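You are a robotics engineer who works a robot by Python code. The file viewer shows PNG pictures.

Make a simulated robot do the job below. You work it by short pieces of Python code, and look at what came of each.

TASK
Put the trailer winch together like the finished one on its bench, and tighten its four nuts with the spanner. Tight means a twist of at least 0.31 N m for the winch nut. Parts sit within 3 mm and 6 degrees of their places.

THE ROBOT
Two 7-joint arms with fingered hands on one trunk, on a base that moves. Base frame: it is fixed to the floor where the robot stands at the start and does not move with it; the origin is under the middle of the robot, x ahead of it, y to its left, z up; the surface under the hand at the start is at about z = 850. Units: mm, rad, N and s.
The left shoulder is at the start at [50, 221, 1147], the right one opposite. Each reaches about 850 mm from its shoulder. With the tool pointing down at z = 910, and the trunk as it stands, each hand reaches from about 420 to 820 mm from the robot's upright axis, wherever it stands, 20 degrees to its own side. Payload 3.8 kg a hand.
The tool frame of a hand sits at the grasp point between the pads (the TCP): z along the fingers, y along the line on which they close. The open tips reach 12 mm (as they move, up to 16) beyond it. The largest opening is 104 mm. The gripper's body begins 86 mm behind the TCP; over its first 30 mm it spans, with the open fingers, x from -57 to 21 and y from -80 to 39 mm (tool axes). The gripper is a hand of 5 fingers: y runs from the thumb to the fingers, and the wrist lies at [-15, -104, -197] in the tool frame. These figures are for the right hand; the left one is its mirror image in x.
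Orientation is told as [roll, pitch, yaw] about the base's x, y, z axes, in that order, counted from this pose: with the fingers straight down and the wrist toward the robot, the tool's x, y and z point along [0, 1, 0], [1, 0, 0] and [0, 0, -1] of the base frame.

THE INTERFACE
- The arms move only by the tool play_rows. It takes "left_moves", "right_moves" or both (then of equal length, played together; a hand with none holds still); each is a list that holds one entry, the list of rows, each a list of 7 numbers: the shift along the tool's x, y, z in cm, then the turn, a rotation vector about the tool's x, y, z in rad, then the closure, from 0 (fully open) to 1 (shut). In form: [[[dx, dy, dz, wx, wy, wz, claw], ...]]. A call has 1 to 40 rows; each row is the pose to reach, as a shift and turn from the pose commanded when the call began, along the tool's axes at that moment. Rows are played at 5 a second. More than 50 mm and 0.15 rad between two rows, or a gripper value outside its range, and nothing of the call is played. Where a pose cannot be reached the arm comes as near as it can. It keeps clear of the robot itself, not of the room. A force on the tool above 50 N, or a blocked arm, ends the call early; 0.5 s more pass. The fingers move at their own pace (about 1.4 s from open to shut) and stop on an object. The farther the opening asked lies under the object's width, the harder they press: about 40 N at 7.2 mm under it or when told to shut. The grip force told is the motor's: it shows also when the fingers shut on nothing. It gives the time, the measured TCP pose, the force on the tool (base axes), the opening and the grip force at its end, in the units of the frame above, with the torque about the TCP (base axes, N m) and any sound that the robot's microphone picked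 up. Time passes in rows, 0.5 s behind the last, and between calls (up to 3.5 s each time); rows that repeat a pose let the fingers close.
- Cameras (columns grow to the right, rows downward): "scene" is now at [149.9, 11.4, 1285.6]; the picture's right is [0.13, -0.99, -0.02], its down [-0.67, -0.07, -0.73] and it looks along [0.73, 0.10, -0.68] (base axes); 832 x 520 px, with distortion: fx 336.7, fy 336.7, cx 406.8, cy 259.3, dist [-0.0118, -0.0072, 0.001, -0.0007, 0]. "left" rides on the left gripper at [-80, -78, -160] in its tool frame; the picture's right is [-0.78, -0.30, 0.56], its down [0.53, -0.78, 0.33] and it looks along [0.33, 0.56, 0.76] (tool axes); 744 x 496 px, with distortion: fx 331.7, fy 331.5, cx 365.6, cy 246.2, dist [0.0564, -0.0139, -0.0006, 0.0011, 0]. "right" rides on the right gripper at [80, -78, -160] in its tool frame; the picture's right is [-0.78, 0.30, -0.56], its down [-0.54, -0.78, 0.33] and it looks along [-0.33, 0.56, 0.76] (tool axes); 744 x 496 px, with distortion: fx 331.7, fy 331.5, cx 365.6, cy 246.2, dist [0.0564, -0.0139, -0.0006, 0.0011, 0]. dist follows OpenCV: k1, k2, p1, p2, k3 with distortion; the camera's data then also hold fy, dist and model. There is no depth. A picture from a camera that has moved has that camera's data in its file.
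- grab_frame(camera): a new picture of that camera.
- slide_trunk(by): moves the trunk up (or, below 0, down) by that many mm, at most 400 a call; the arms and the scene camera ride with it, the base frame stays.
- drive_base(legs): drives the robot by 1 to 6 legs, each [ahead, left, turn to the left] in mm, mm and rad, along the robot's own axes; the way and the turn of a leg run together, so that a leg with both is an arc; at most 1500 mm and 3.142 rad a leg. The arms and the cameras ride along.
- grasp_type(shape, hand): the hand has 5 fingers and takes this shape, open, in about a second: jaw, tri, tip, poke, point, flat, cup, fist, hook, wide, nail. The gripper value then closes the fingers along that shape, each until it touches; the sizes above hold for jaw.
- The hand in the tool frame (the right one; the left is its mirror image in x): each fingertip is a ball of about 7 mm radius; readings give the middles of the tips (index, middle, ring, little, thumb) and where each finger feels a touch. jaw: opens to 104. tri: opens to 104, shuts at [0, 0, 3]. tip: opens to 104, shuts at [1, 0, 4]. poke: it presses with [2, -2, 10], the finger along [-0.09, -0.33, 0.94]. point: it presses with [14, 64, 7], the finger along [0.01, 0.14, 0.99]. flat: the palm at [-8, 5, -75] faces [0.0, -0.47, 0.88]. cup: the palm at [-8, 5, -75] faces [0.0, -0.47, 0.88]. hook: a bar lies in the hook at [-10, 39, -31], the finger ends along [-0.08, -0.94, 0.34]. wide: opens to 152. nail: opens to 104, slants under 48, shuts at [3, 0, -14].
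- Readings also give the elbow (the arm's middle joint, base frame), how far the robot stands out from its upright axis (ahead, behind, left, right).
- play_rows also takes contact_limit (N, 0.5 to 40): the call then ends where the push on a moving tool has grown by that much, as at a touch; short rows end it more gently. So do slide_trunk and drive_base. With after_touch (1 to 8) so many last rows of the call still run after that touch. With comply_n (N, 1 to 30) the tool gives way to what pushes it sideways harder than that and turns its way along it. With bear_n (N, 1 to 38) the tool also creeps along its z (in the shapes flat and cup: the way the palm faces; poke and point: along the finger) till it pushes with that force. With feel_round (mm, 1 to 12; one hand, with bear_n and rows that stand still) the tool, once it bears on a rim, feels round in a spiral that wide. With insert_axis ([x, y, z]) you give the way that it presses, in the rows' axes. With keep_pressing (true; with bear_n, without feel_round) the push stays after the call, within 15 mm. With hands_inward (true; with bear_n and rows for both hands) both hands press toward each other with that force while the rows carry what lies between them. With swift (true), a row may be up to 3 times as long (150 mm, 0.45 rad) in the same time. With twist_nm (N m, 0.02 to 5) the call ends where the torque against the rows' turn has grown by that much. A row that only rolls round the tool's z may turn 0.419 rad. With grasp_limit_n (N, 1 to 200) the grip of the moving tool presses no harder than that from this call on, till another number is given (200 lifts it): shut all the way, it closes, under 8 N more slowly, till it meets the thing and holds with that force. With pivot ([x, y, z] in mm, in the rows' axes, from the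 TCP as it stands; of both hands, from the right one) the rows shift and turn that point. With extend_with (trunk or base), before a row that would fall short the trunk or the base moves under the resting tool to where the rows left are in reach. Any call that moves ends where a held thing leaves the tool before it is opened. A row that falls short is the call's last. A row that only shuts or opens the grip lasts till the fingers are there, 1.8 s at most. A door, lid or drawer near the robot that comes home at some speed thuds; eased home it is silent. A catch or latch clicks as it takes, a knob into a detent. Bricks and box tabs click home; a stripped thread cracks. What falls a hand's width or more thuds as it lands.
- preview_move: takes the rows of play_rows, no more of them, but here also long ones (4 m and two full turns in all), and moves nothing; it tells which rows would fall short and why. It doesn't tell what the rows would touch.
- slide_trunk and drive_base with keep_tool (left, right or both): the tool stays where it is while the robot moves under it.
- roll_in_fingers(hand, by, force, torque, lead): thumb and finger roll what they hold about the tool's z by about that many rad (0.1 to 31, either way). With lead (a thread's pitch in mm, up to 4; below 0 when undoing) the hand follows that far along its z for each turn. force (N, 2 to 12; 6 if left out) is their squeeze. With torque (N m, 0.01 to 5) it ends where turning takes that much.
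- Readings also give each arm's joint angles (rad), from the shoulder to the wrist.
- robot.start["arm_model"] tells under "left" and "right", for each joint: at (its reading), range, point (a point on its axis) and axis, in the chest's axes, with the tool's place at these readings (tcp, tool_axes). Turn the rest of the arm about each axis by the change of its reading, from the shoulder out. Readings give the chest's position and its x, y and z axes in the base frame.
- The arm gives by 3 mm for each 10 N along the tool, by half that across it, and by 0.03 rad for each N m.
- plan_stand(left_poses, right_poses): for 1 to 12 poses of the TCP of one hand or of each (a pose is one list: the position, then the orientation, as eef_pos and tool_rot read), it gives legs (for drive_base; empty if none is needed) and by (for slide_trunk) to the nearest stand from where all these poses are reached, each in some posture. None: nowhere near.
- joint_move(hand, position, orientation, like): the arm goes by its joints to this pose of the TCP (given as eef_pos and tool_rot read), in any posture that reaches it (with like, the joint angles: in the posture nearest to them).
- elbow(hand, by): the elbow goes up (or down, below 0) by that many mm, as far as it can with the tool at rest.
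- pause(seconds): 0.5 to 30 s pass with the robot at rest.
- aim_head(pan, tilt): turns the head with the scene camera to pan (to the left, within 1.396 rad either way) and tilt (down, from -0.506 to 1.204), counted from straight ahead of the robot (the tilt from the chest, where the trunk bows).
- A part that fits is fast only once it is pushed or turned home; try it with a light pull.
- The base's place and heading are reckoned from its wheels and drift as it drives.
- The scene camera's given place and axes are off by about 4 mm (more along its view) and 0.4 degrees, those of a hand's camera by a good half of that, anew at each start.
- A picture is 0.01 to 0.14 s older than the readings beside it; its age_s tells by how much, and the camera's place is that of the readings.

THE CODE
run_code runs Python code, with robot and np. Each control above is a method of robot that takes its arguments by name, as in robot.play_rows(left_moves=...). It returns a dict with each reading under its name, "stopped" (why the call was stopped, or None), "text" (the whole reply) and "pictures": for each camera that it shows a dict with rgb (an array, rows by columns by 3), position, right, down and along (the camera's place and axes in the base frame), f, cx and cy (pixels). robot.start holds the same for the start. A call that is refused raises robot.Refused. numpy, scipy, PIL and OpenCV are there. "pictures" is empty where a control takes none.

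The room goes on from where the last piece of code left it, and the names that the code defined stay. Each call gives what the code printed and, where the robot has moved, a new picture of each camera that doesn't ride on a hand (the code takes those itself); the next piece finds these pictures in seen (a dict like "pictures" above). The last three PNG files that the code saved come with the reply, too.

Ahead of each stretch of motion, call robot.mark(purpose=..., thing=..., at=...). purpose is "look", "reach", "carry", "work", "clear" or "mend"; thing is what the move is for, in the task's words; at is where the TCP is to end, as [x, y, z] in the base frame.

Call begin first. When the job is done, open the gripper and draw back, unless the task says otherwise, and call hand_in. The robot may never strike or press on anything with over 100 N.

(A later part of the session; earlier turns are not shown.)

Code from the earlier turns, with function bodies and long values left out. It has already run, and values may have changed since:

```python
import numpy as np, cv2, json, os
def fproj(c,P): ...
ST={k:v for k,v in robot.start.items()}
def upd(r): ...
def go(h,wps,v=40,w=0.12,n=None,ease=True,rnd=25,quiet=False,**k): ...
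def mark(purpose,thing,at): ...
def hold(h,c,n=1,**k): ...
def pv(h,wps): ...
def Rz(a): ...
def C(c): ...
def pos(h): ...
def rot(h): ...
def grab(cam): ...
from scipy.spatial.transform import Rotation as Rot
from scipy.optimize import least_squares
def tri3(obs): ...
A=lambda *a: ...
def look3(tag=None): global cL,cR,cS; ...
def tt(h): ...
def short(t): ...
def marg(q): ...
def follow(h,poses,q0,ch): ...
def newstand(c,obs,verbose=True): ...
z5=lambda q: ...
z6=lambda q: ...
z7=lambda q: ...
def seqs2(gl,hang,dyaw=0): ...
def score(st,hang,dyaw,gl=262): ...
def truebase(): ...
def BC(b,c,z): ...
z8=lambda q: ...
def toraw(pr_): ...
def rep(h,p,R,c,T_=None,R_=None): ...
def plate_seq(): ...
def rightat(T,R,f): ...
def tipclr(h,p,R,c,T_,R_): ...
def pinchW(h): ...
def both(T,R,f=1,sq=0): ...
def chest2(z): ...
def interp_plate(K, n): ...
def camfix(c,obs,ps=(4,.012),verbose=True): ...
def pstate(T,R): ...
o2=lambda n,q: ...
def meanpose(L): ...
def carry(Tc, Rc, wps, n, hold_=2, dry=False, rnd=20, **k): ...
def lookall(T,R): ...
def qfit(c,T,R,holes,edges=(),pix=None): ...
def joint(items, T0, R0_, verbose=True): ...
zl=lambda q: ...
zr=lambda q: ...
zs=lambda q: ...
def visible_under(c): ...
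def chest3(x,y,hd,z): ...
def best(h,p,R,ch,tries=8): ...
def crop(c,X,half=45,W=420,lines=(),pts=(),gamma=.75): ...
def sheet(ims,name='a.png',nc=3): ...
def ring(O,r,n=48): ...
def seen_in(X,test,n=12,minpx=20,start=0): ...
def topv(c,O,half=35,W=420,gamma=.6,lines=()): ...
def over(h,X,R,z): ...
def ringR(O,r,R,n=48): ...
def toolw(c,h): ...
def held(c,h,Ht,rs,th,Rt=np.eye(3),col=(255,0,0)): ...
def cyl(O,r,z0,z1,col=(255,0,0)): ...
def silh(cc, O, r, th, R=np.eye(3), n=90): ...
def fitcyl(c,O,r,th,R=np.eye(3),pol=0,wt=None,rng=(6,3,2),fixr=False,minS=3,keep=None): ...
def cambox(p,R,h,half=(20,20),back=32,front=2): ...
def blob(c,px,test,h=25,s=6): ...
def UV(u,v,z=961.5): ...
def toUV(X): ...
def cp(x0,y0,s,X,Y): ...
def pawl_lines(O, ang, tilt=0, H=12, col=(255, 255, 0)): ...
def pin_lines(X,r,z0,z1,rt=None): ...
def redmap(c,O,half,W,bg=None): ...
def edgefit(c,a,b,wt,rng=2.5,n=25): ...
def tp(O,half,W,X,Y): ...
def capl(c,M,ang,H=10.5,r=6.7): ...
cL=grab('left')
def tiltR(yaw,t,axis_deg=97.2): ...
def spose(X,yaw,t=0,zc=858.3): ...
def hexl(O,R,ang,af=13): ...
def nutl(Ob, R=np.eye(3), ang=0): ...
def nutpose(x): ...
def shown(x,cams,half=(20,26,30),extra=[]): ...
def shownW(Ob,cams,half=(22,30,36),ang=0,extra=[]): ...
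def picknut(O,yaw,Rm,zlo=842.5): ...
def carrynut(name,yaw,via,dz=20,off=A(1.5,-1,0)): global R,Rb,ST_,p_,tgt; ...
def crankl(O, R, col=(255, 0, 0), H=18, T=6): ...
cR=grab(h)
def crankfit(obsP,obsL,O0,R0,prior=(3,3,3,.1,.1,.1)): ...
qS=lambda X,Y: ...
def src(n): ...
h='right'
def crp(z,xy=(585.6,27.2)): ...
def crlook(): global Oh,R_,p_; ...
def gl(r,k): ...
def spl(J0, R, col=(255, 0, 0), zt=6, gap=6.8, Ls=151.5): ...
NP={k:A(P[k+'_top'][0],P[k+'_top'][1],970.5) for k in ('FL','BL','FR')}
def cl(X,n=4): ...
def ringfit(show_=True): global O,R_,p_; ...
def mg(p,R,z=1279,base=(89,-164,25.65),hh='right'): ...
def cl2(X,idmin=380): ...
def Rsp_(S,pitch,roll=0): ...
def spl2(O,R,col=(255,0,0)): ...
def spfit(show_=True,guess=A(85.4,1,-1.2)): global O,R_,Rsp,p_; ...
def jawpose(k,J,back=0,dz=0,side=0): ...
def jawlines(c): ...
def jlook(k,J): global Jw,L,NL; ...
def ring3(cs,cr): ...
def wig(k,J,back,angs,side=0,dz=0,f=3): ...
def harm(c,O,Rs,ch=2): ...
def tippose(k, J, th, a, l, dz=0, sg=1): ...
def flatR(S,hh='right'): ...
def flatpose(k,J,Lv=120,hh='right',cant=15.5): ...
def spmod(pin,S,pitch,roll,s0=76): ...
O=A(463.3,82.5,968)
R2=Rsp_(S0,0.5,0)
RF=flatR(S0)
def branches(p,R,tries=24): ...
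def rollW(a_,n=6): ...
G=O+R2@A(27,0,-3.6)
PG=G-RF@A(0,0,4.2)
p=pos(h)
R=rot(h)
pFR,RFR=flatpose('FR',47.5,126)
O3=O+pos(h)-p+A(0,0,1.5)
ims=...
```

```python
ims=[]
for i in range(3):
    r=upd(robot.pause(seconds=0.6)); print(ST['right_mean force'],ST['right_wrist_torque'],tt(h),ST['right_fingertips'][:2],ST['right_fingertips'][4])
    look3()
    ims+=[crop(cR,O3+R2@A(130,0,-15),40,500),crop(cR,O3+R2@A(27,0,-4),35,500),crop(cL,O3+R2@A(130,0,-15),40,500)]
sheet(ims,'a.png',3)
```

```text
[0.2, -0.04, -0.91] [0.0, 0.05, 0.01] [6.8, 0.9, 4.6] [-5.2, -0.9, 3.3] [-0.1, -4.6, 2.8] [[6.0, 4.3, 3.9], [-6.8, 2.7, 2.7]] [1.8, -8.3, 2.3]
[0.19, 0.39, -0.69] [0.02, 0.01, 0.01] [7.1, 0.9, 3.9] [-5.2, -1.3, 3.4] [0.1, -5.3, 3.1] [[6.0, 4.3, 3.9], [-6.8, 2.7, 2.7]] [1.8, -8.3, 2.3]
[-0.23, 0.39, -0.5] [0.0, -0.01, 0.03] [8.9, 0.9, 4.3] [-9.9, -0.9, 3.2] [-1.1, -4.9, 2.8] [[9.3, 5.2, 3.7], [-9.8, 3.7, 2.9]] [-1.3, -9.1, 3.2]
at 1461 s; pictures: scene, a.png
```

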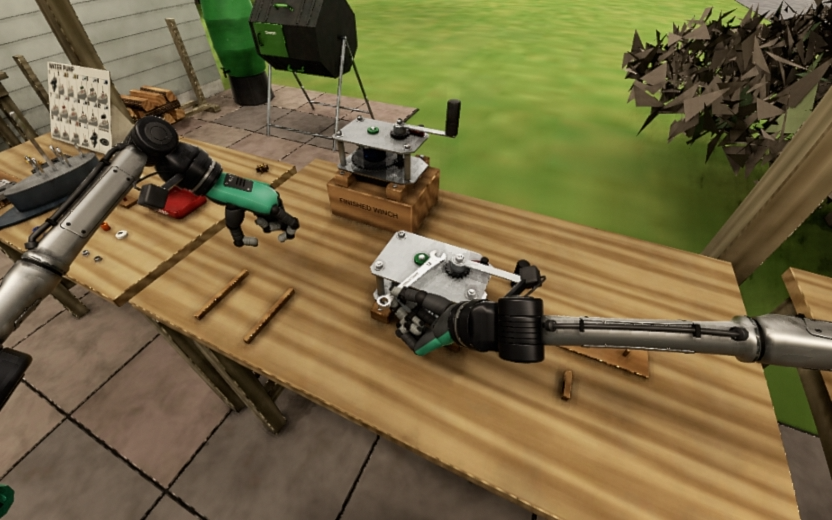

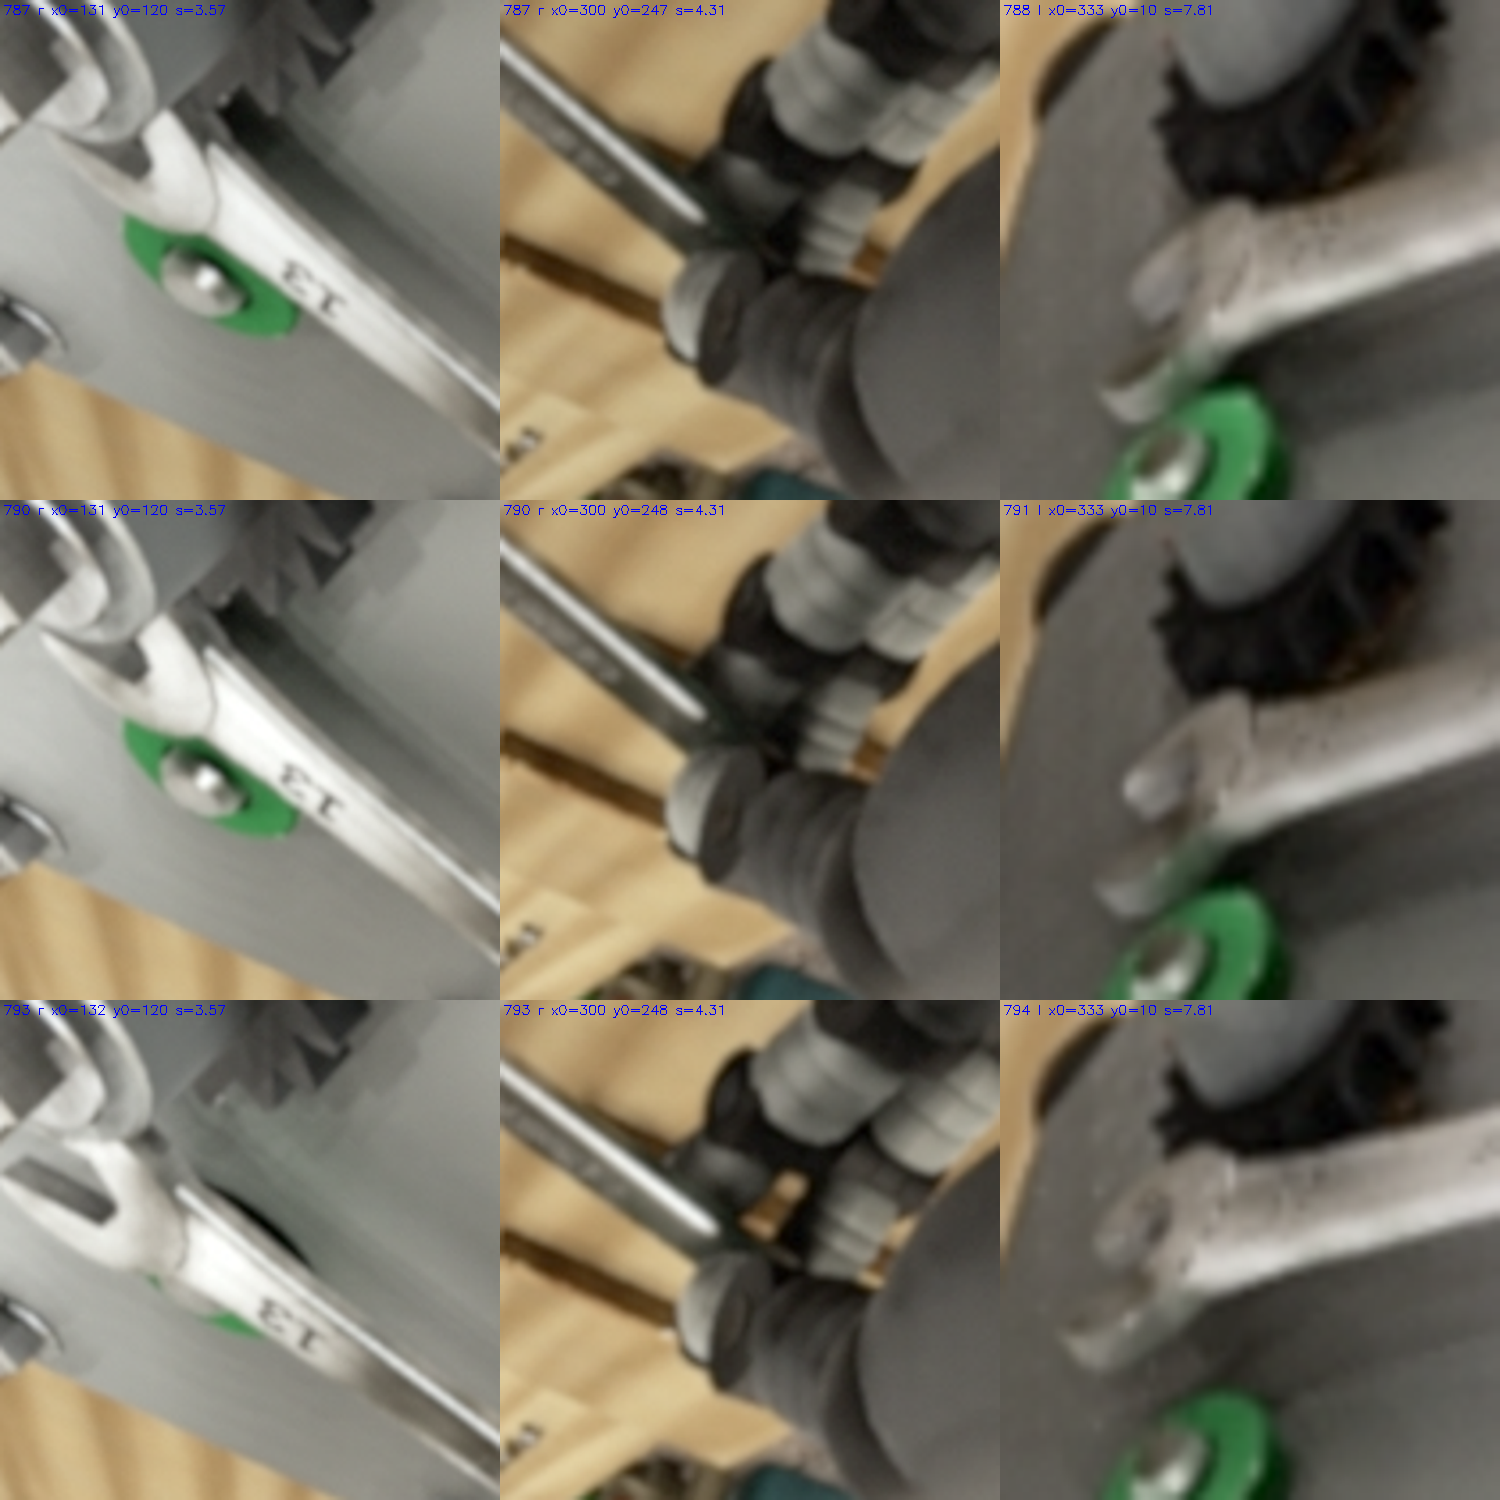

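```python
ims=[]
for i in range(8):
    r=upd(robot.pause(seconds=0.5)); f=ST['right_fingertips']; print(ST['time'],ST['right_gripper_force'],tt(h),f[0],f[1],f[4])
    cR=grab('right')
    ims+=[crop(cR,O3+R2@A(130,0,-15),40,400)]
sheet(ims,'a.png',4)
```

```text
1461.8 20.7 [8.1, 0.4, 4.0] [-8.2, -0.6, 1.6] [-2.3, -5.4, 2.6] [7.8, 4.8, 4.3] [-9.8, 3.7, 2.9] [-1.3, -9.1, 3.2]
1462.3 19.6 [7.1, 0.9, 4.6] [-9.3, -0.4, 2.9] [-2.6, -4.5, 4.2] [5.9, 5.4, 4.2] [-10.6, 2.9, 3.4] [-1.6, -8.5, 3.0]
1462.8 19.7 [7.2, 1.1, 4.3] [-9.3, -1.5, 3.5] [-2.3, -4.5, 2.1] [5.9, 5.4, 4.2] [-10.6, 2.9, 3.4] [-1.6, -8.5, 3.0]
1463.3 20.2 [9.1, -0.9, 4.4] [-11.3, 0.2, 2.9] [-3.1, -5.2, 2.7] [10.1, 3.3, 3.4] [-11.7, 3.6, 2.8] [-2.8, -10.3, 2.9]
1463.9 20.3 [9.1, -0.4, 3.3] [-8.9, -0.9, 3.2] [-3.2, -4.9, 3.2] [9.4, 2.9, 3.8] [-7.9, 3.2, 2.7] [-2.8, -10.3, 2.9]
1464.4 20.1 [8.9, -1.5, 3.3] [-7.8, 0.2, 3.2] [-2.7, -5.0, 3.0] [9.0, 3.9, 4.0] [-8.4, 4.4, 2.0] [-2.8, -10.3, 2.9]
1464.9 20.0 [9.7, -1.1, 2.7] [-9.8, -0.1, 3.5] [-3.6, -5.4, 2.9] [9.0, 3.9, 4.0] [-8.4, 4.4, 2.0] [-2.8, -10.3, 2.9]
1465.4 20.2 [7.8, -0.8, 4.0] [-7.9, -1.7, 3.4] [-2.6, -4.9, 2.7] [8.3, 3.9, 4.3] [-7.8, 4.8, 3.8] [-2.7, -10.1, 2.9]
at 1465 s; pictures: scene, a.png
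```

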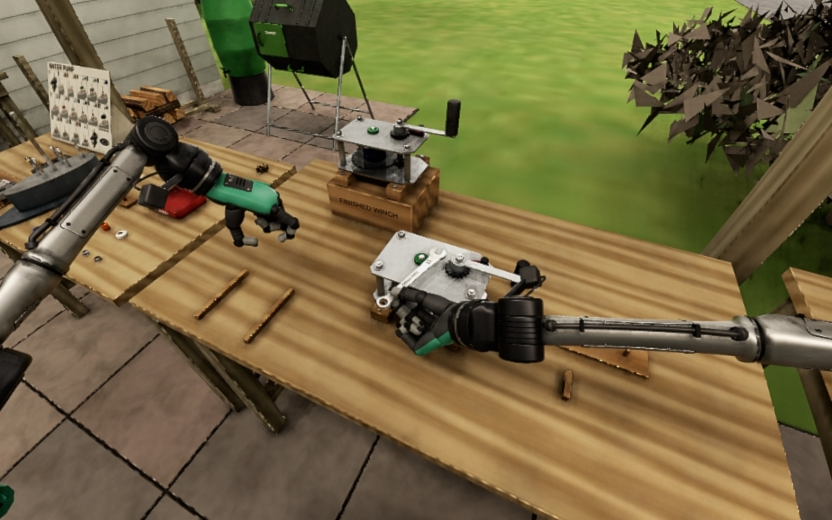

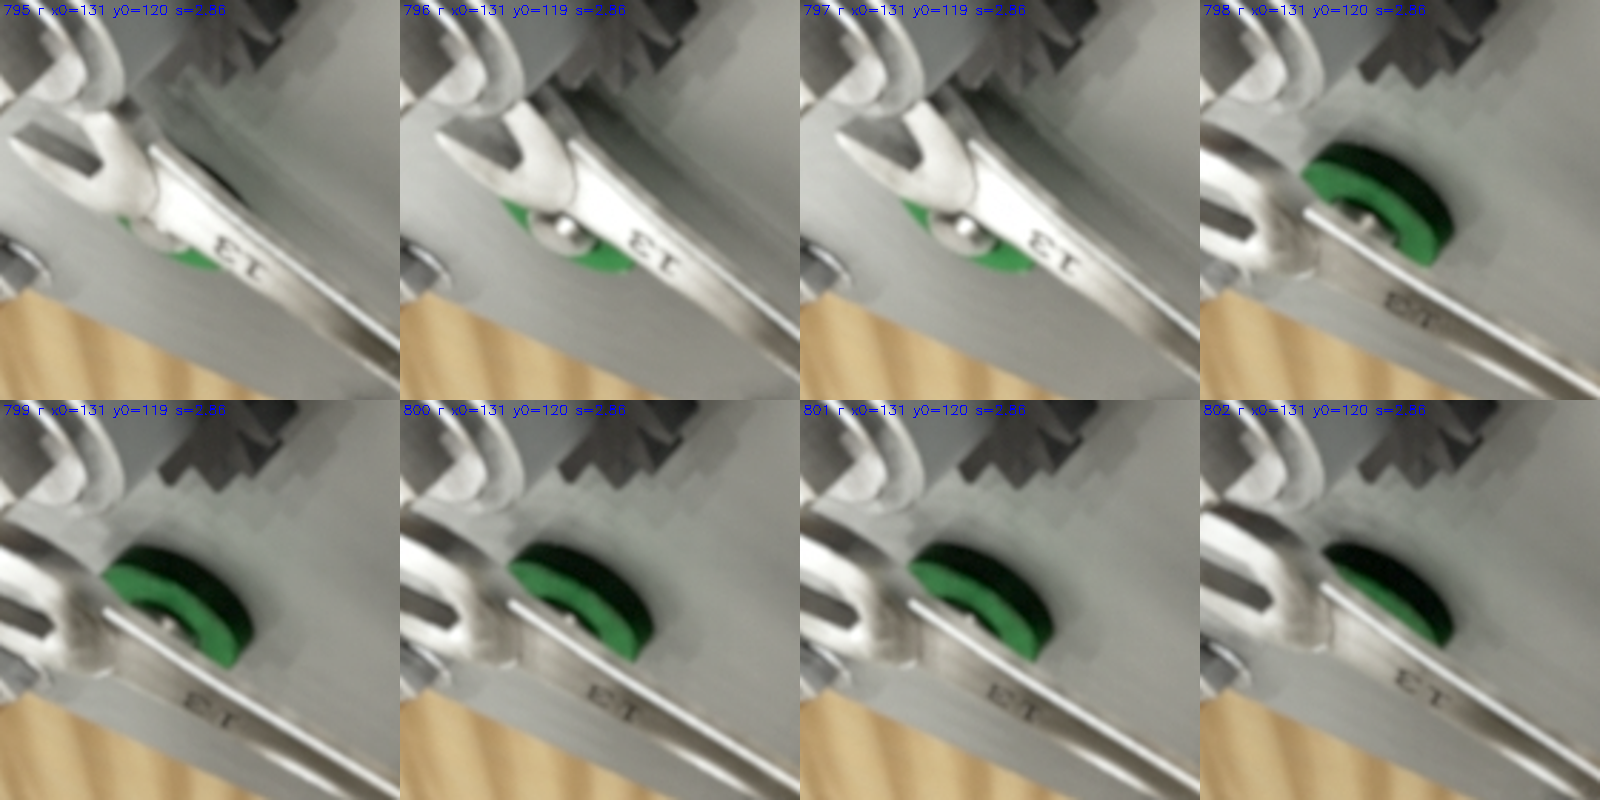

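```python
r=hold(h,1,2,grasp_limit_n=11)
ims=[]
for i in range(8):
    r=upd(robot.pause(seconds=0.5)); f=ST['right_fingertips']; print(ST['time'],ST['right_gripper_force'],tt(h),f[0],f[1],f[4])
    cR=grab('right')
    ims+=[crop(cR,O3+R2@A(140,0,-10),45,400)]
sheet(ims,'a.png',4)
```

```text
right t 1466.2 pos [482.3, 87.3, 986.2] rot [  0.3  89.8 -95.3] F [-0.3, -0.3, 0.1] T [0.01, -0.01, 0.0] w 0.2 g 11.4 stopped None
   | left_mean force: [-0.01, -0.11, -0.04]
   | right_mean force: [-0.08, -0.01, -0.89]
   | right_touch: [[9.0, 0.2, 3.9], [-12.9, -2.3, 1.7], -, -, [-2.3, -5.9, 3.0]]
   | right joints allow a turn about the tool's z of: [5.411, -2.618]
1466.7 11.1 [9.0, -0.5, 4.3] [-9.2, -2.1, 2.5] [-1.7, -5.5, 3.4] [7.9, 5.2, 4.4] [-10.1, 2.0, 1.6] [-1.1, -11.2, 2.5]
1467.2 11.6 [9.4, 0.2, 3.7] [-8.0, -2.2, 3.0] [-1.9, -6.1, 2.9] [9.0, 5.4, 3.8] [-7.8, 2.7, 2.0] [-1.1, -11.2, 2.5]
1467.7 11.3 [8.6, -0.1, 4.6] [-8.2, -1.5, 2.7] [-2.1, -5.8, 2.6] [9.0, 5.4, 3.8] [-7.8, 2.7, 2.0] [-1.1, -11.2, 2.5]
1468.2 11.2 [9.4, 0.3, 4.3] [-8.0, -1.3, 3.6] [-2.8, -5.2, 3.1] [9.0, 5.4, 3.8] [-7.8, 2.7, 2.0] [-1.1, -11.2, 2.5]
1468.7 11.3 [9.0, 0.4, 3.9] [-8.1, -2.0, 2.2] [-2.5, -6.0, 2.7] [9.0, 5.4, 3.8] [-7.8, 2.7, 2.0] [-1.1, -11.2, 2.5]
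1469.2 11.5 [9.0, 0.0, 5.0] [-8.2, -1.8, 2.5] [-1.6, -6.5, 3.1] [9.0, 5.4, 3.8] [-7.8, 2.7, 2.0] [-1.1, -11.2, 2.5]
1469.7 10.7 [8.5, -0.2, 2.9] [-7.7, -1.9, 3.0] [-1.7, -6.1, 2.8] [9.0, 5.4, 3.8] [-7.8, 2.7, 2.0] [-1.1, -11.2, 2.5]
1470.2 11.1 [8.6, -0.3, 4.4] [-8.1, -1.4, 2.9] [-1.8, -6.3, 2.6] [9.0, 5.4, 3.8] [-7.8, 2.7, 2.0] [-1.1, -11.2, 2.5]
at 1470 s; pictures: scene, a.png
```

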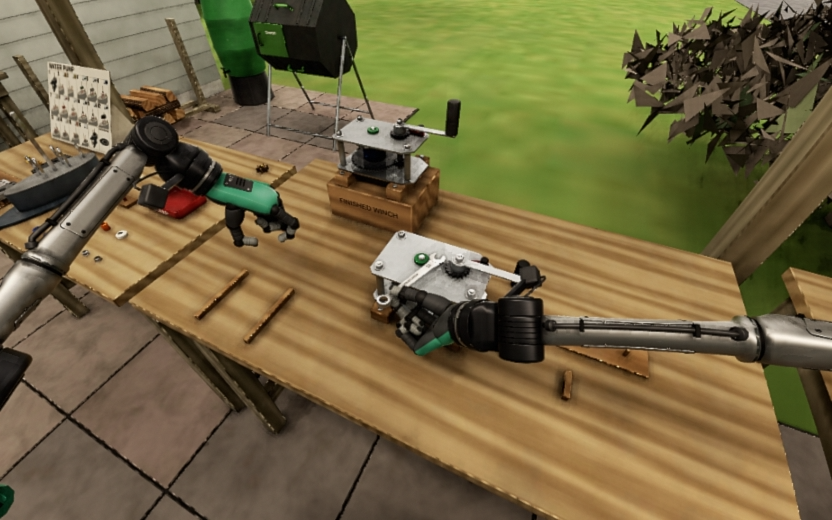

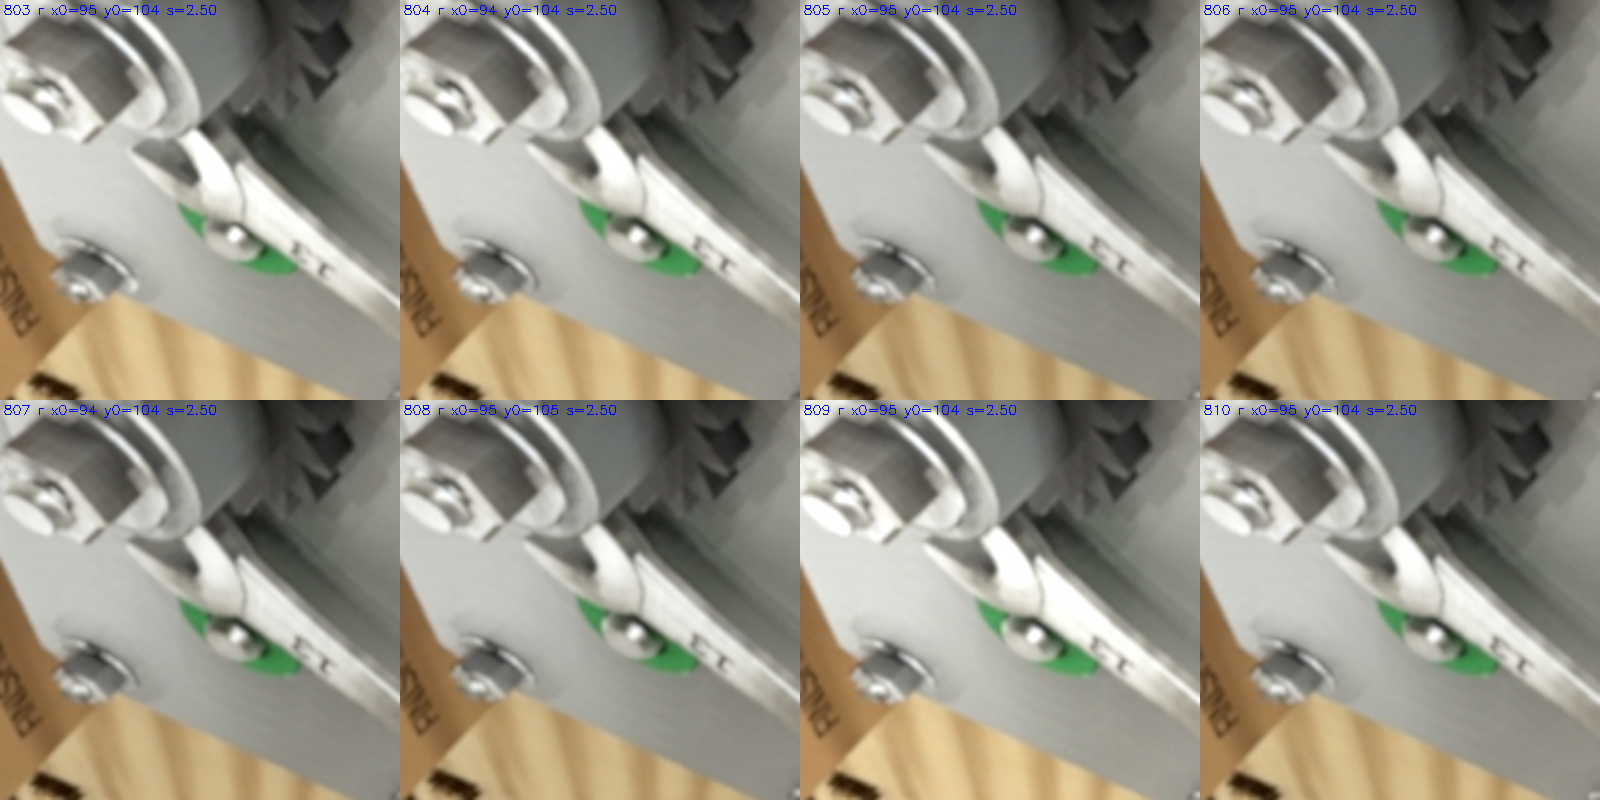

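```python
def handR(S,pitch=0,roll=0):
    # spanner-like frame (x along shank, z up) -> tool frame
    return Rsp_(S,pitch,roll)@np.array([[1,0,0],[0,0,1.],[0,-1,0]])
print(np.round(handR(20)-flatR(20),3).max())
dirv=lambda a:A(np.cos(np.radians(a)),np.sin(np.radians(a)),0)
J=51.5; S=36; Ln=126
pE=NP['FL']+A(0,0,-3)-Ln*dirv(S)-handR(S,10)@A(0,-2,3.5)
mark('carry','spanner',pE)
p=pos(h)
wps=[(p+A(-45,3,5),handR(0,10),1),(pE-24*dirv(J)+A(0,0,22),handR(S,10),1)]
print(short(pv(h,[(a,b) for a,b,c in wps])))
r=go(h,wps,v=16,w=0.08)
f=ST['right_fingertips']; print(tt(h),f[0],f[1],f[4],np.round(ST['right_joint angles'],2))
look3()
pin=pos(h)+rot(h)@A(0,-2,3.5); O3,R3=spmod(pin,S,0,0,27)
ims=[crop(cR,O3+R3@A(130,0,0),60,600,spl2(O3,R3)),crop(cL,O3+R3@A(130,0,0),60,600,spl2(O3,R3)),crop(cS,O3+R3@A(90,0,0),90,600,spl2(O3,R3))]
sheet(ims,'a.png',3)
```

```text
0.0
every row is in reach
right t 1473.4 pos [419.7, 71.2, 987.0] rot [89.6 79.8 36.5] F [0.6, 0.4, -0.1] T [-0.03, 0.02, -0.03] w 0.2 g 10.7 stopped None
   | right_touch: [[9.2, 0.6, 3.7], [-8.4, -2.2, 2.9], -, -, [-1.4, -5.8, 3.3]]
   | right joints allow a turn about the tool's z of: [5.76, -1.222]
[9.2, 0.6, 3.7] [-8.4, -2.2, 2.9] [-1.4, -5.8, 3.3] [9.0, 5.4, 3.8] [-9.2, 2.3, 2.5] [-1.1, -11.2, 2.5] [ 1.84  0.48 -2.45  1.84  0.4   0.32 -2.4 ]
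at 1473 s; pictures: scene, a.png
```

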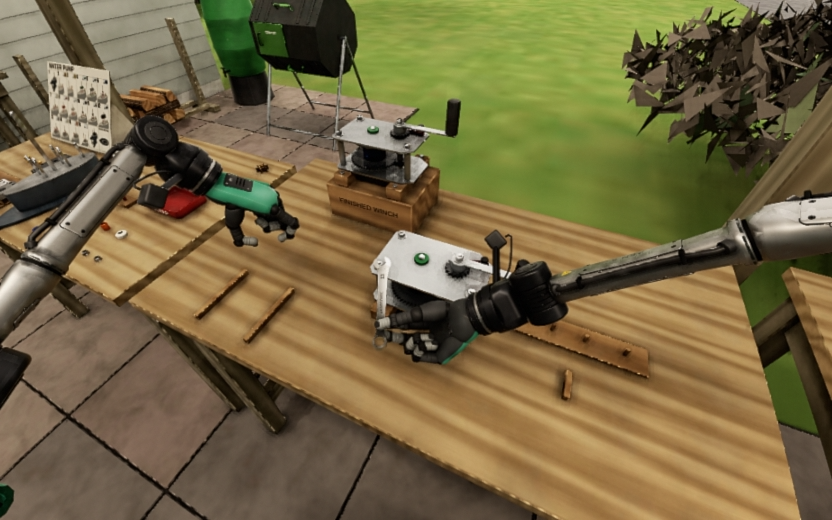

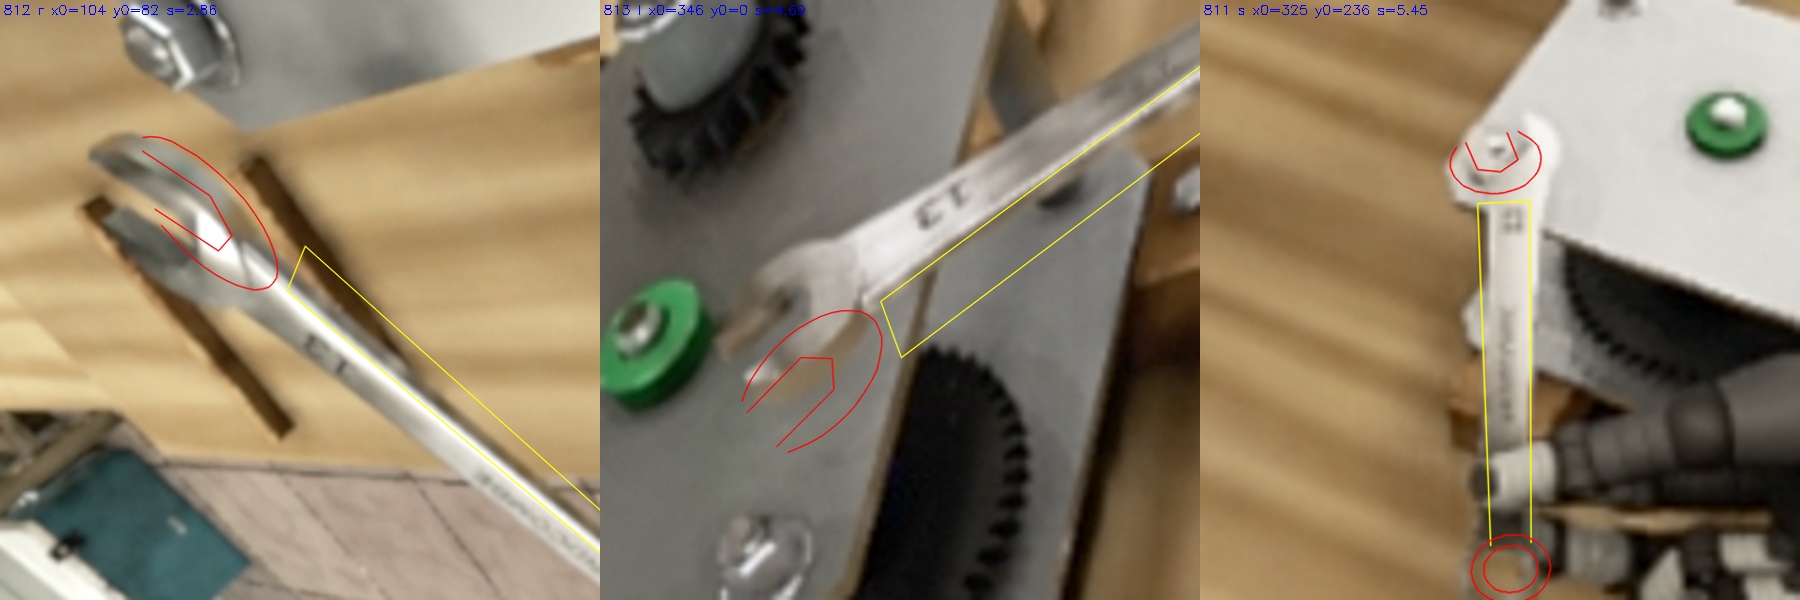

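```python
O3,R3=spmod(pin,S-1.5,3,0,27)
Xj=O3+R3@A(148,2,-3)
ims=[crop(cR,Xj,25,600),crop(cL,Xj,25,600),crop(cS,Xj,25,600),crop(cR,Xj,25,600,spl2(O3,R3)),crop(cL,Xj,25,600,spl2(O3,R3)),crop(cS,Xj,25,600,spl2(O3,R3))]
sheet(ims,'a.png',3)
print(C(cL)['position'],C(cR)['position'],C(cS)['position'])
```

```text
[ 317.38  319.47 1168.  ] [ 552.73  -27.6  1081.14] [ 179.04 -119.75 1411.54]
at 1473 s; pictures: a.png
```

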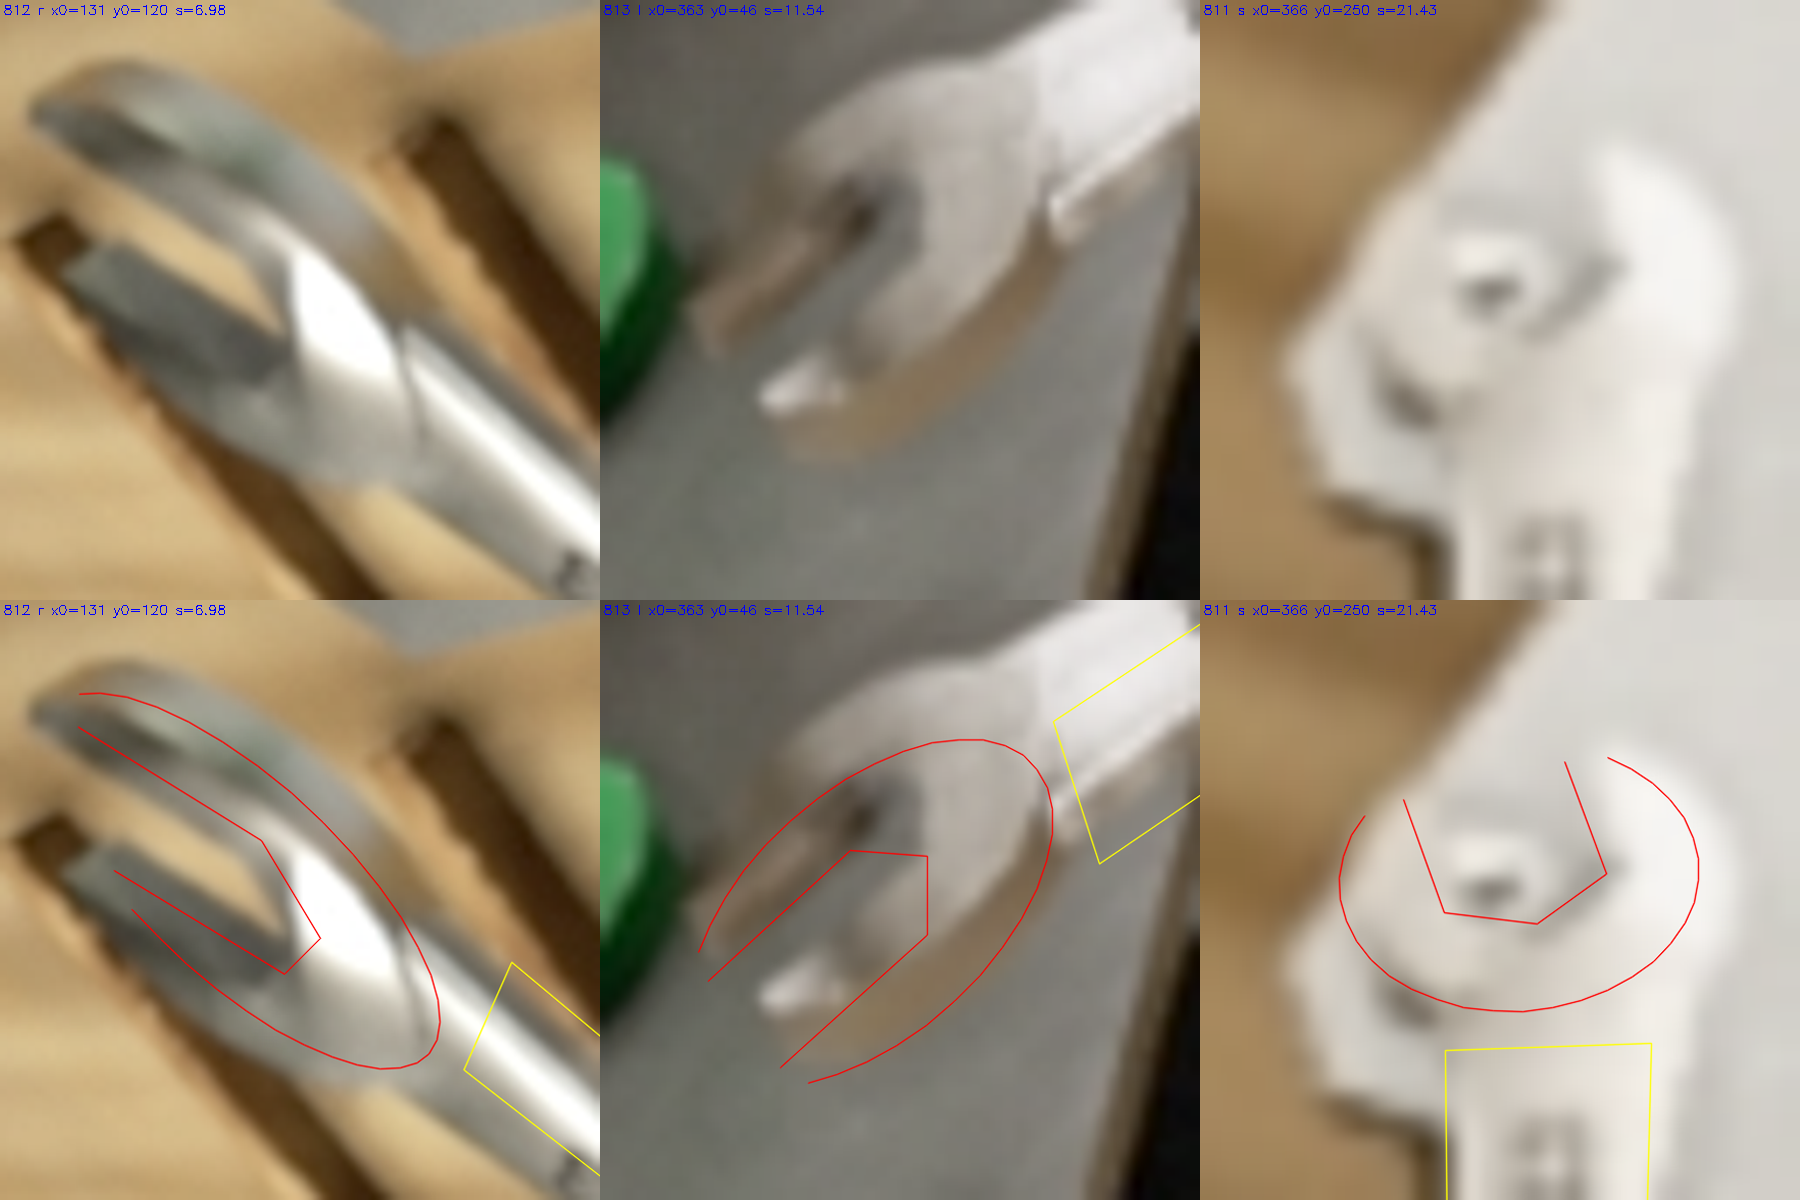

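```python
r_=lambda X,Y:(C(cR),cp(131,120,6.98,X,Y)); l_=lambda X,Y:(C(cL),cp(363,46,11.54,X,Y))
F={'Rtip_top':(r_(31,120),l_(88,305)),'Ltip_top':(r_(65,272),l_(162,398)),'Ltip_bot':(r_(115,242),l_(188,452)),'Lthroat':(r_(262,385),l_(320,255)),'apex':(r_(298,355),l_(320,188)),'Rthroat':(r_(290,255),l_(268,176)),'Rjun':(r_(405,355),l_(435,50)),'Ljun':(r_(422,450),l_(450,190))}
Xs={}
for k,o in F.items():
    X,e=tri3(list(o)); Xs[k]=X; print(k,np.round(X,1),e, 'local',np.round(Rz(np.radians(-51.5))@(X-NP['FL']),1))
ims=[crop(cR,NP['FL'],20,600,nutl(NP['FL']-A(0,0,9),ang=J+30)),crop(cL,NP['FL'],20,600,nutl(NP['FL']-A(0,0,9),ang=J+30)),crop(cR,pin,60,600,spl2(O3,R3))]
sheet(ims,'a.png',3)
```

```text
Rtip_top [ 517.2  137.7 1002.4] [0.6, 0.6] local [-16.7  -8.3  31.9]
Ltip_top [ 506.4  147.3 1002.3] [0.8, 0.8] local [-16.    6.   31.8]
Ltip_bot [506.3 148.1 998. ] [0.6, 0.6] local [-15.4   6.6  27.5]
Lthroat [ 497.5  136.5 1001.2] [0.6, 0.6] local [-30.    6.3  30.7]
apex [ 500.   130.3 1001.1] [0.4, 0.4] local [-33.2   0.5  30.6]
Rthroat [506.7 126.5 999.6] [0.1, 0.1] local [-32.   -7.1  29.1]
Rjun [498.1 119.  999.7] [2.5, 2.5] local [-43.3  -5.   29.2]
Ljun [490.7 129.8 998.1] [0.3, 0.3] local [-39.4   7.4  27.6]
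at 1473 s; pictures: a.png
```

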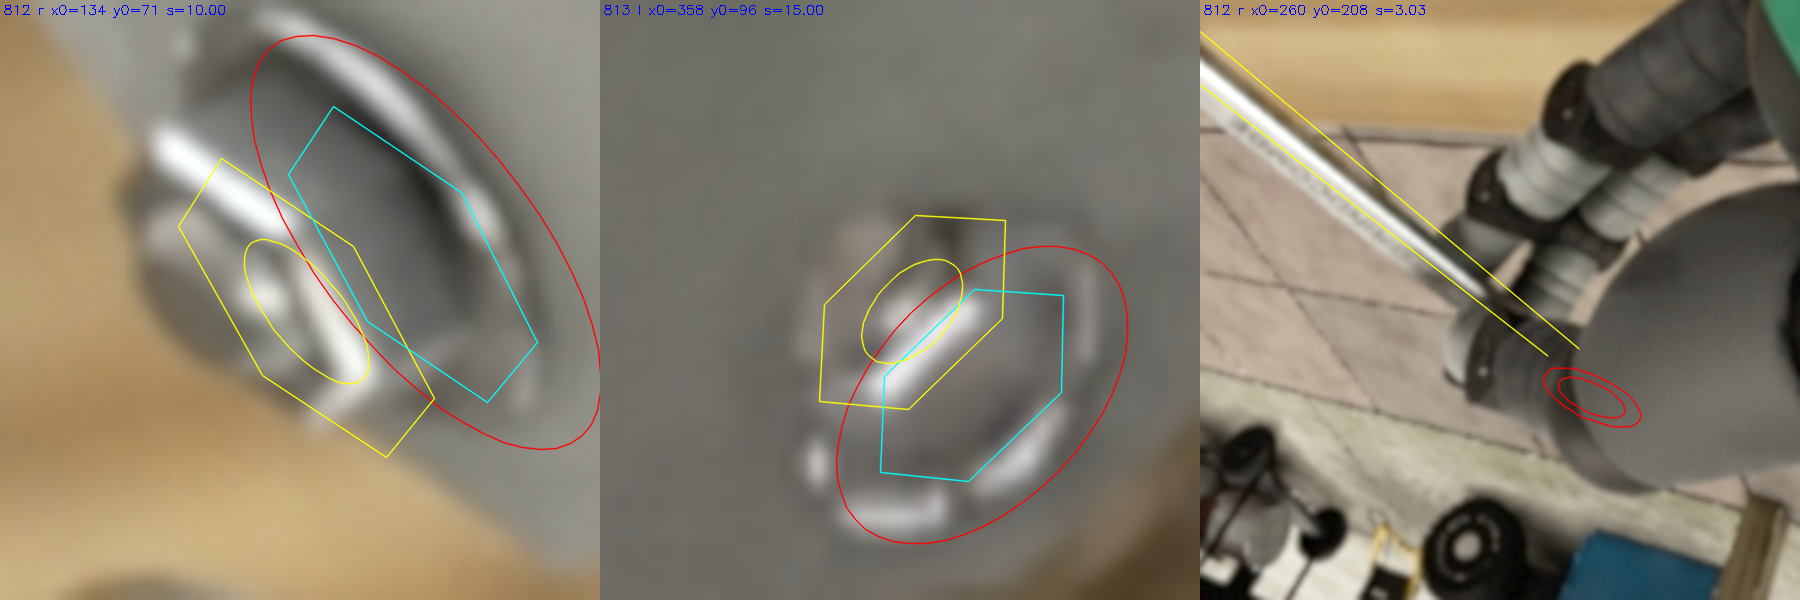

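```python
Nc,e=tri3([(C(cR),cp(134,71,10,244,278)),(C(cL),cp(358,96,15,277,307))]); print(Nc,e,Rz(np.radians(-51.5))@(Nc-NP['FL']))
Jw=NP['FL']+Rz(np.radians(51.5))@A(-23.8,-0.7,0); Jw[2]=1001.5   # jaw centre on top face
Rw=Rsp_(34,4.3,1)
JT2=rot(h).T@(Jw-pos(h)); RS2=rot(h).T@Rw; print(JT2,RS2)
def jpose(X,J,pitch=0,roll=0):
    # hand pose that puts the jaw's top centre at X, jaw direction J
    R=Rsp_(J-15.5,pitch,roll)@RS2.T; return X-R@JT2,R
def jawl(Jt,Rs,col=(255,0,0),th=5):
    Rj=Rs@Rz(np.radians(15.5)); g=6.85
    jaw=np.array([[7.5,g,0],[-6.5,g,0],[-9.5,0,0],[-6.5,-g,0],[7.5,-g,0]])
    L=[(Jt+jaw@Rj.T,col)]
    for s in (1,-1): L.append((Jt+np.array([[7.5,s*g,0],[7.5,s*g,-th],[-6.5,s*g,-th]])@Rj.T,(0,255,0)))
    return L
def jnow(): return pos(h)+rot(h)@JT2,rot(h)@RS2
ims=[crop(cR,Xj,25,600,jawl(*jnow())),crop(cL,Xj,25,600,jawl(*jnow()))]
Xt=Nc-21*dirv(J)+A(0,0,0.5)
p1,R1=jpose(Xt,J)
r=go(h,[(p1+A(0,0,8)-2*dirv(J),R1,1),(p1,R1,1)],v=9,w=0.04,rnd=4)
f=ST['right_fingertips']; print(tt(h),f[0],f[1],f[4],np.round(ST['right_joint angles'],2))
look3()
Xm=Nc-10*dirv(J)-A(0,0,3)
L=jawl(*jnow())+nutl(Nc-A(0,0,9),ang=J+30)
ims+=[crop(cS,Xm,25,600,L),crop(cR,Xm,25,600,L),crop(cL,Xm,25,600,L),crop(cR,Xm,25,600)]
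sheet(ims,'a.png',3)
```

```text
[523.1  156.59 971.82] [0.4, 0.4] [ 1.72 -1.24  1.32]
[126.59   8.14  -0.17] [[ 0.99  0.04  0.1 ]
 [ 0.1  -0.01 -0.99]
 [-0.04  1.   -0.02]]
right t 1475.1 pos [425.2, 68.4, 966.4] rot [82.  83.9 30.8] F [-0.3, -0.4, -1.0] T [-0.03, -0.01, 0.02] w 0.2 g 11.1 stopped None
   | right_touch: [[8.3, -0.4, 3.8], [-8.1, -2.3, 2.6], -, -, [-1.8, -4.7, 3.4]]
   | right joints allow a turn about the tool's z of: [1.92, -1.222]
[8.3, -0.4, 3.8] [-8.1, -2.3, 2.6] [-1.8, -4.7, 3.4] [9.0, 5.4, 3.8] [-9.2, 2.3, 2.5] [-1.1, -11.2, 2.5] [ 1.79  0.45 -2.44  1.74  0.23  0.42 -2.22]
at 1475 s; pictures: scene, a.png
```

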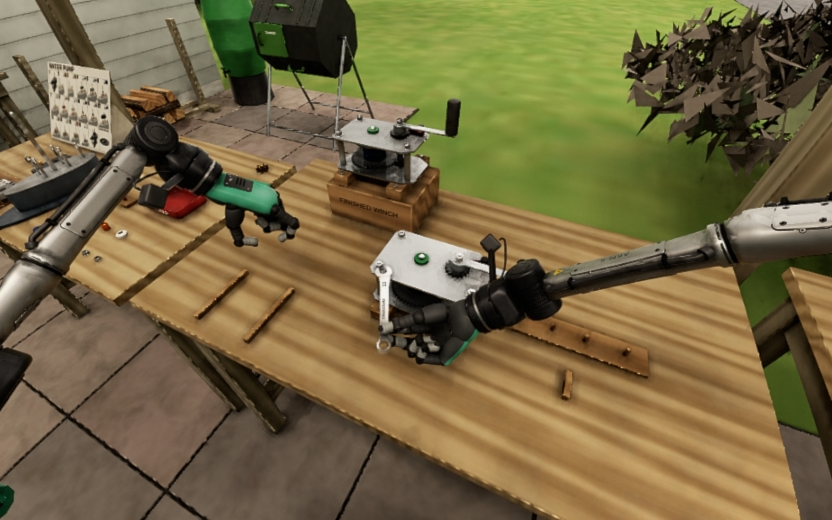

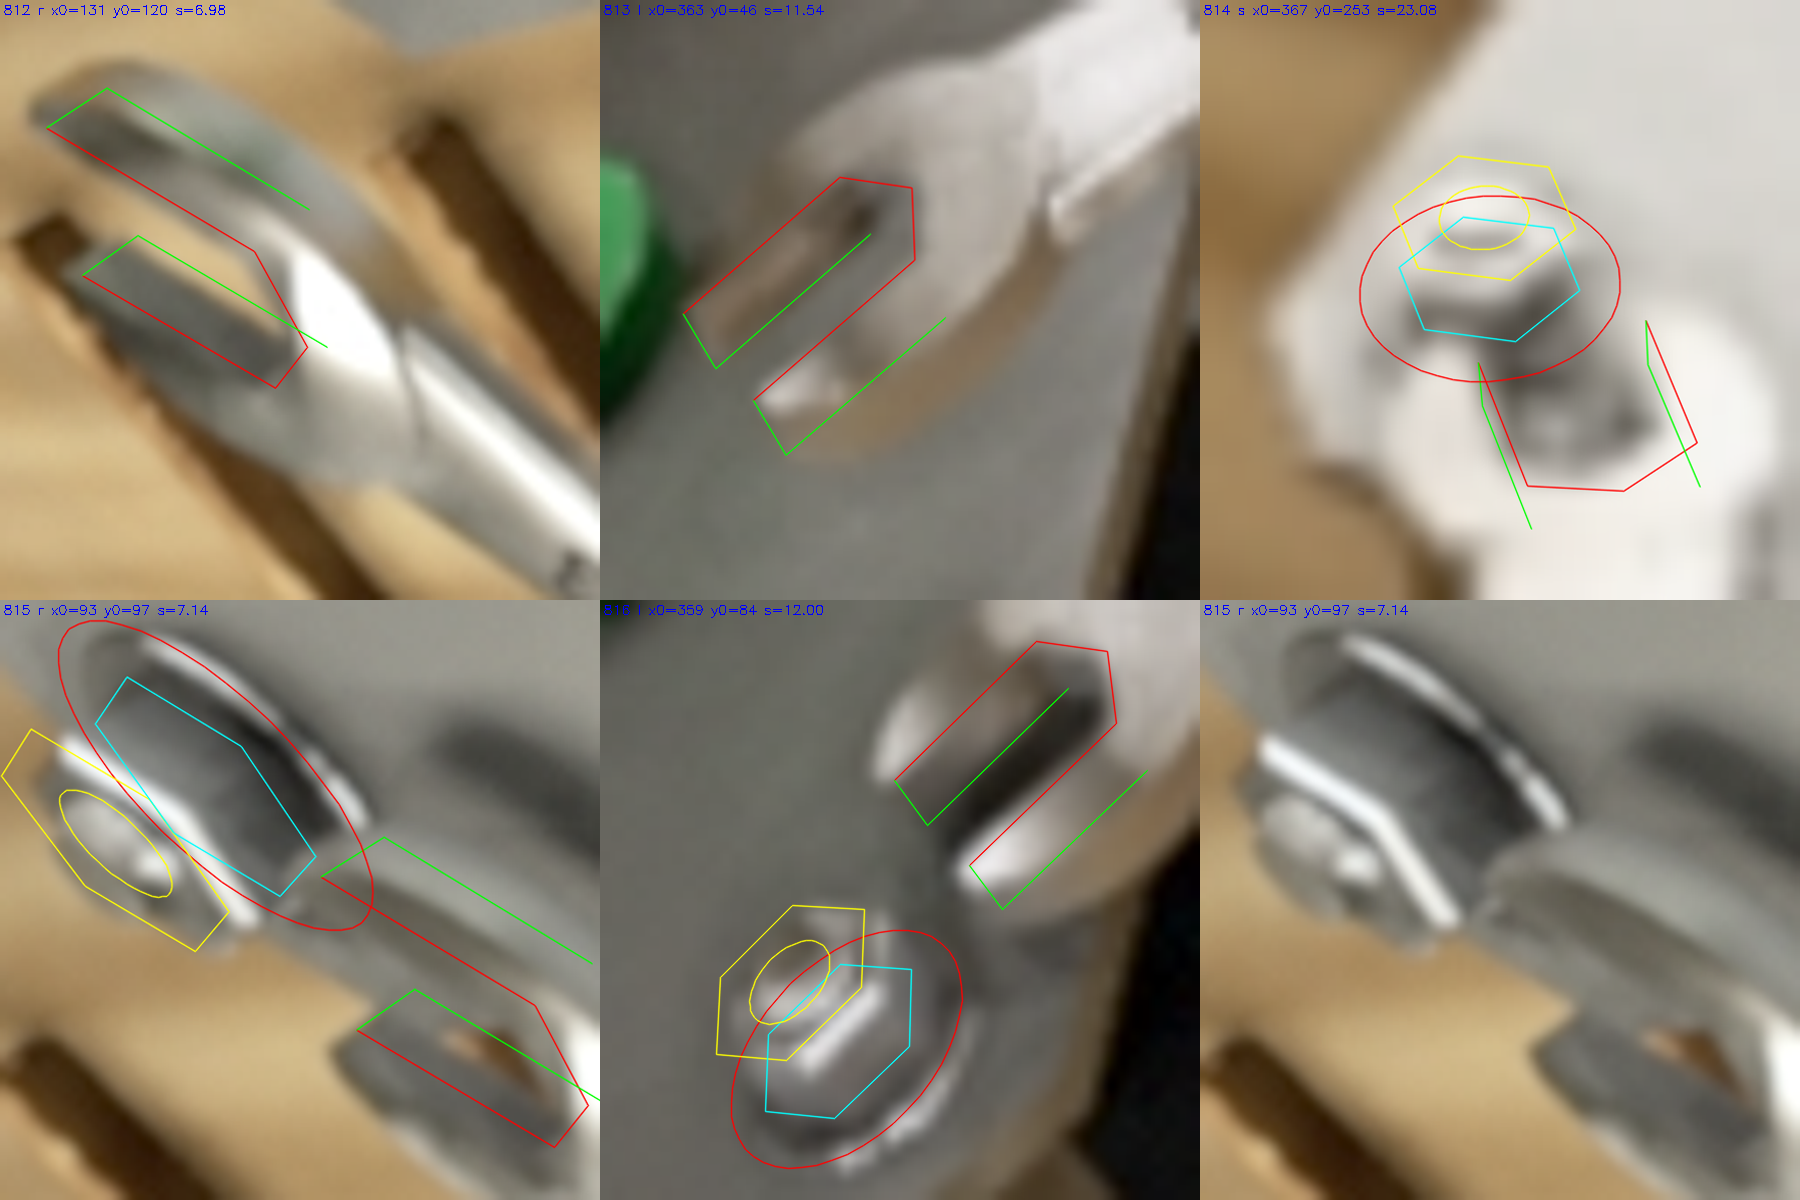

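```python
def fitp(obs,X0,yaw0,dof=('x','y','z','yaw'),pitch=0,roll=0):
    # obs: (cam,px,local point); returns centre, yaw(,pitch,roll)
    def un(v):
        d=dict(zip(dof,v)); return X0+A(d.get('x',0),d.get('y',0),d.get('z',0)),yaw0+d.get('yaw',0),pitch+d.get('pitch',0),roll+d.get('roll',0)
    def f(v):
        X,y,p_,r_=un(v); R=Rsp_(y,p_,r_)
        return np.concatenate([fproj(c,X+R@A(*P_))[0]-np.array(q) for c,q,P_ in obs])
    s=least_squares(f,np.zeros(len(dof))); X,y,p_,r_=un(s.x)
    return X,round(y,1),round(p_,1),round(r_,1),np.round(s.fun,1)
r_=lambda X,Y:(C(cR),cp(93,97,7.14,X,Y-600)); l_=lambda X,Y:(C(cL),cp(359,84,12,X-600,Y-600))
nf=fitp([(*r_(62,745),(3.55,-6.15,-.4)),(*r_(182,812),(-3.55,-6.15,-.4)),(*r_(252,920),(-7.1,0,-.4)),(*l_(805,1065),(3.55,6.15,-.4)),(*l_(875,990),(-3.55,6.15,-.4))],Nc,J)
print(nf)
g=6.85
jf=fitp([(*r_(283,897),(7.5,-g,0)),(*r_(332,1052),(7.5,g,0)),(*r_(385,1015),(7.5,g,-5)),(*r_(545,1160),(-6.5,g,0)),(*r_(578,1135),(-9.5,0,0)),
         (*l_(880,778),(7.5,-g,0)),(*l_(958,868),(7.5,g,0)),(*l_(988,920),(7.5,g,-5)),(*l_(1112,722),(-6.5,g,0)),(*l_(1108,655),(-9.5,0,0))],jnow()[0],J,('x','y','z','yaw','pitch','roll'))
print(jf); print(Rz(np.radians(-J))@(jf[0]-nf[0]), Rz(np.radians(-J))@(jnow()[0]-nf[0]))
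```

```text
(array([521.97, 156.37, 971.26]), np.float64(50.4), 0, 0, array([ 0.7,  0.1, -0.6,  0.2, -0.2, -0.4, -0.1, -0.3,  0.1,  0.2]))
(array([509.67, 138.97, 973.11]), np.float64(51.3), np.float64(3.5), np.float64(-1.6), array([ 1.1,  1.4,  0.1,  0.3,  0.2, -0.8, -0.8,  0.6, -0.8, -1.8,  0.3, -0.2,  0.2, -0.3,  0.2, -0.7,  0.1,  0.6, -0.3,  0.1]))
[-21.28  -1.21   1.85] [-21.82  -2.68   0.41]
at 1475 s; pictures: none, as the robot has not moved
```

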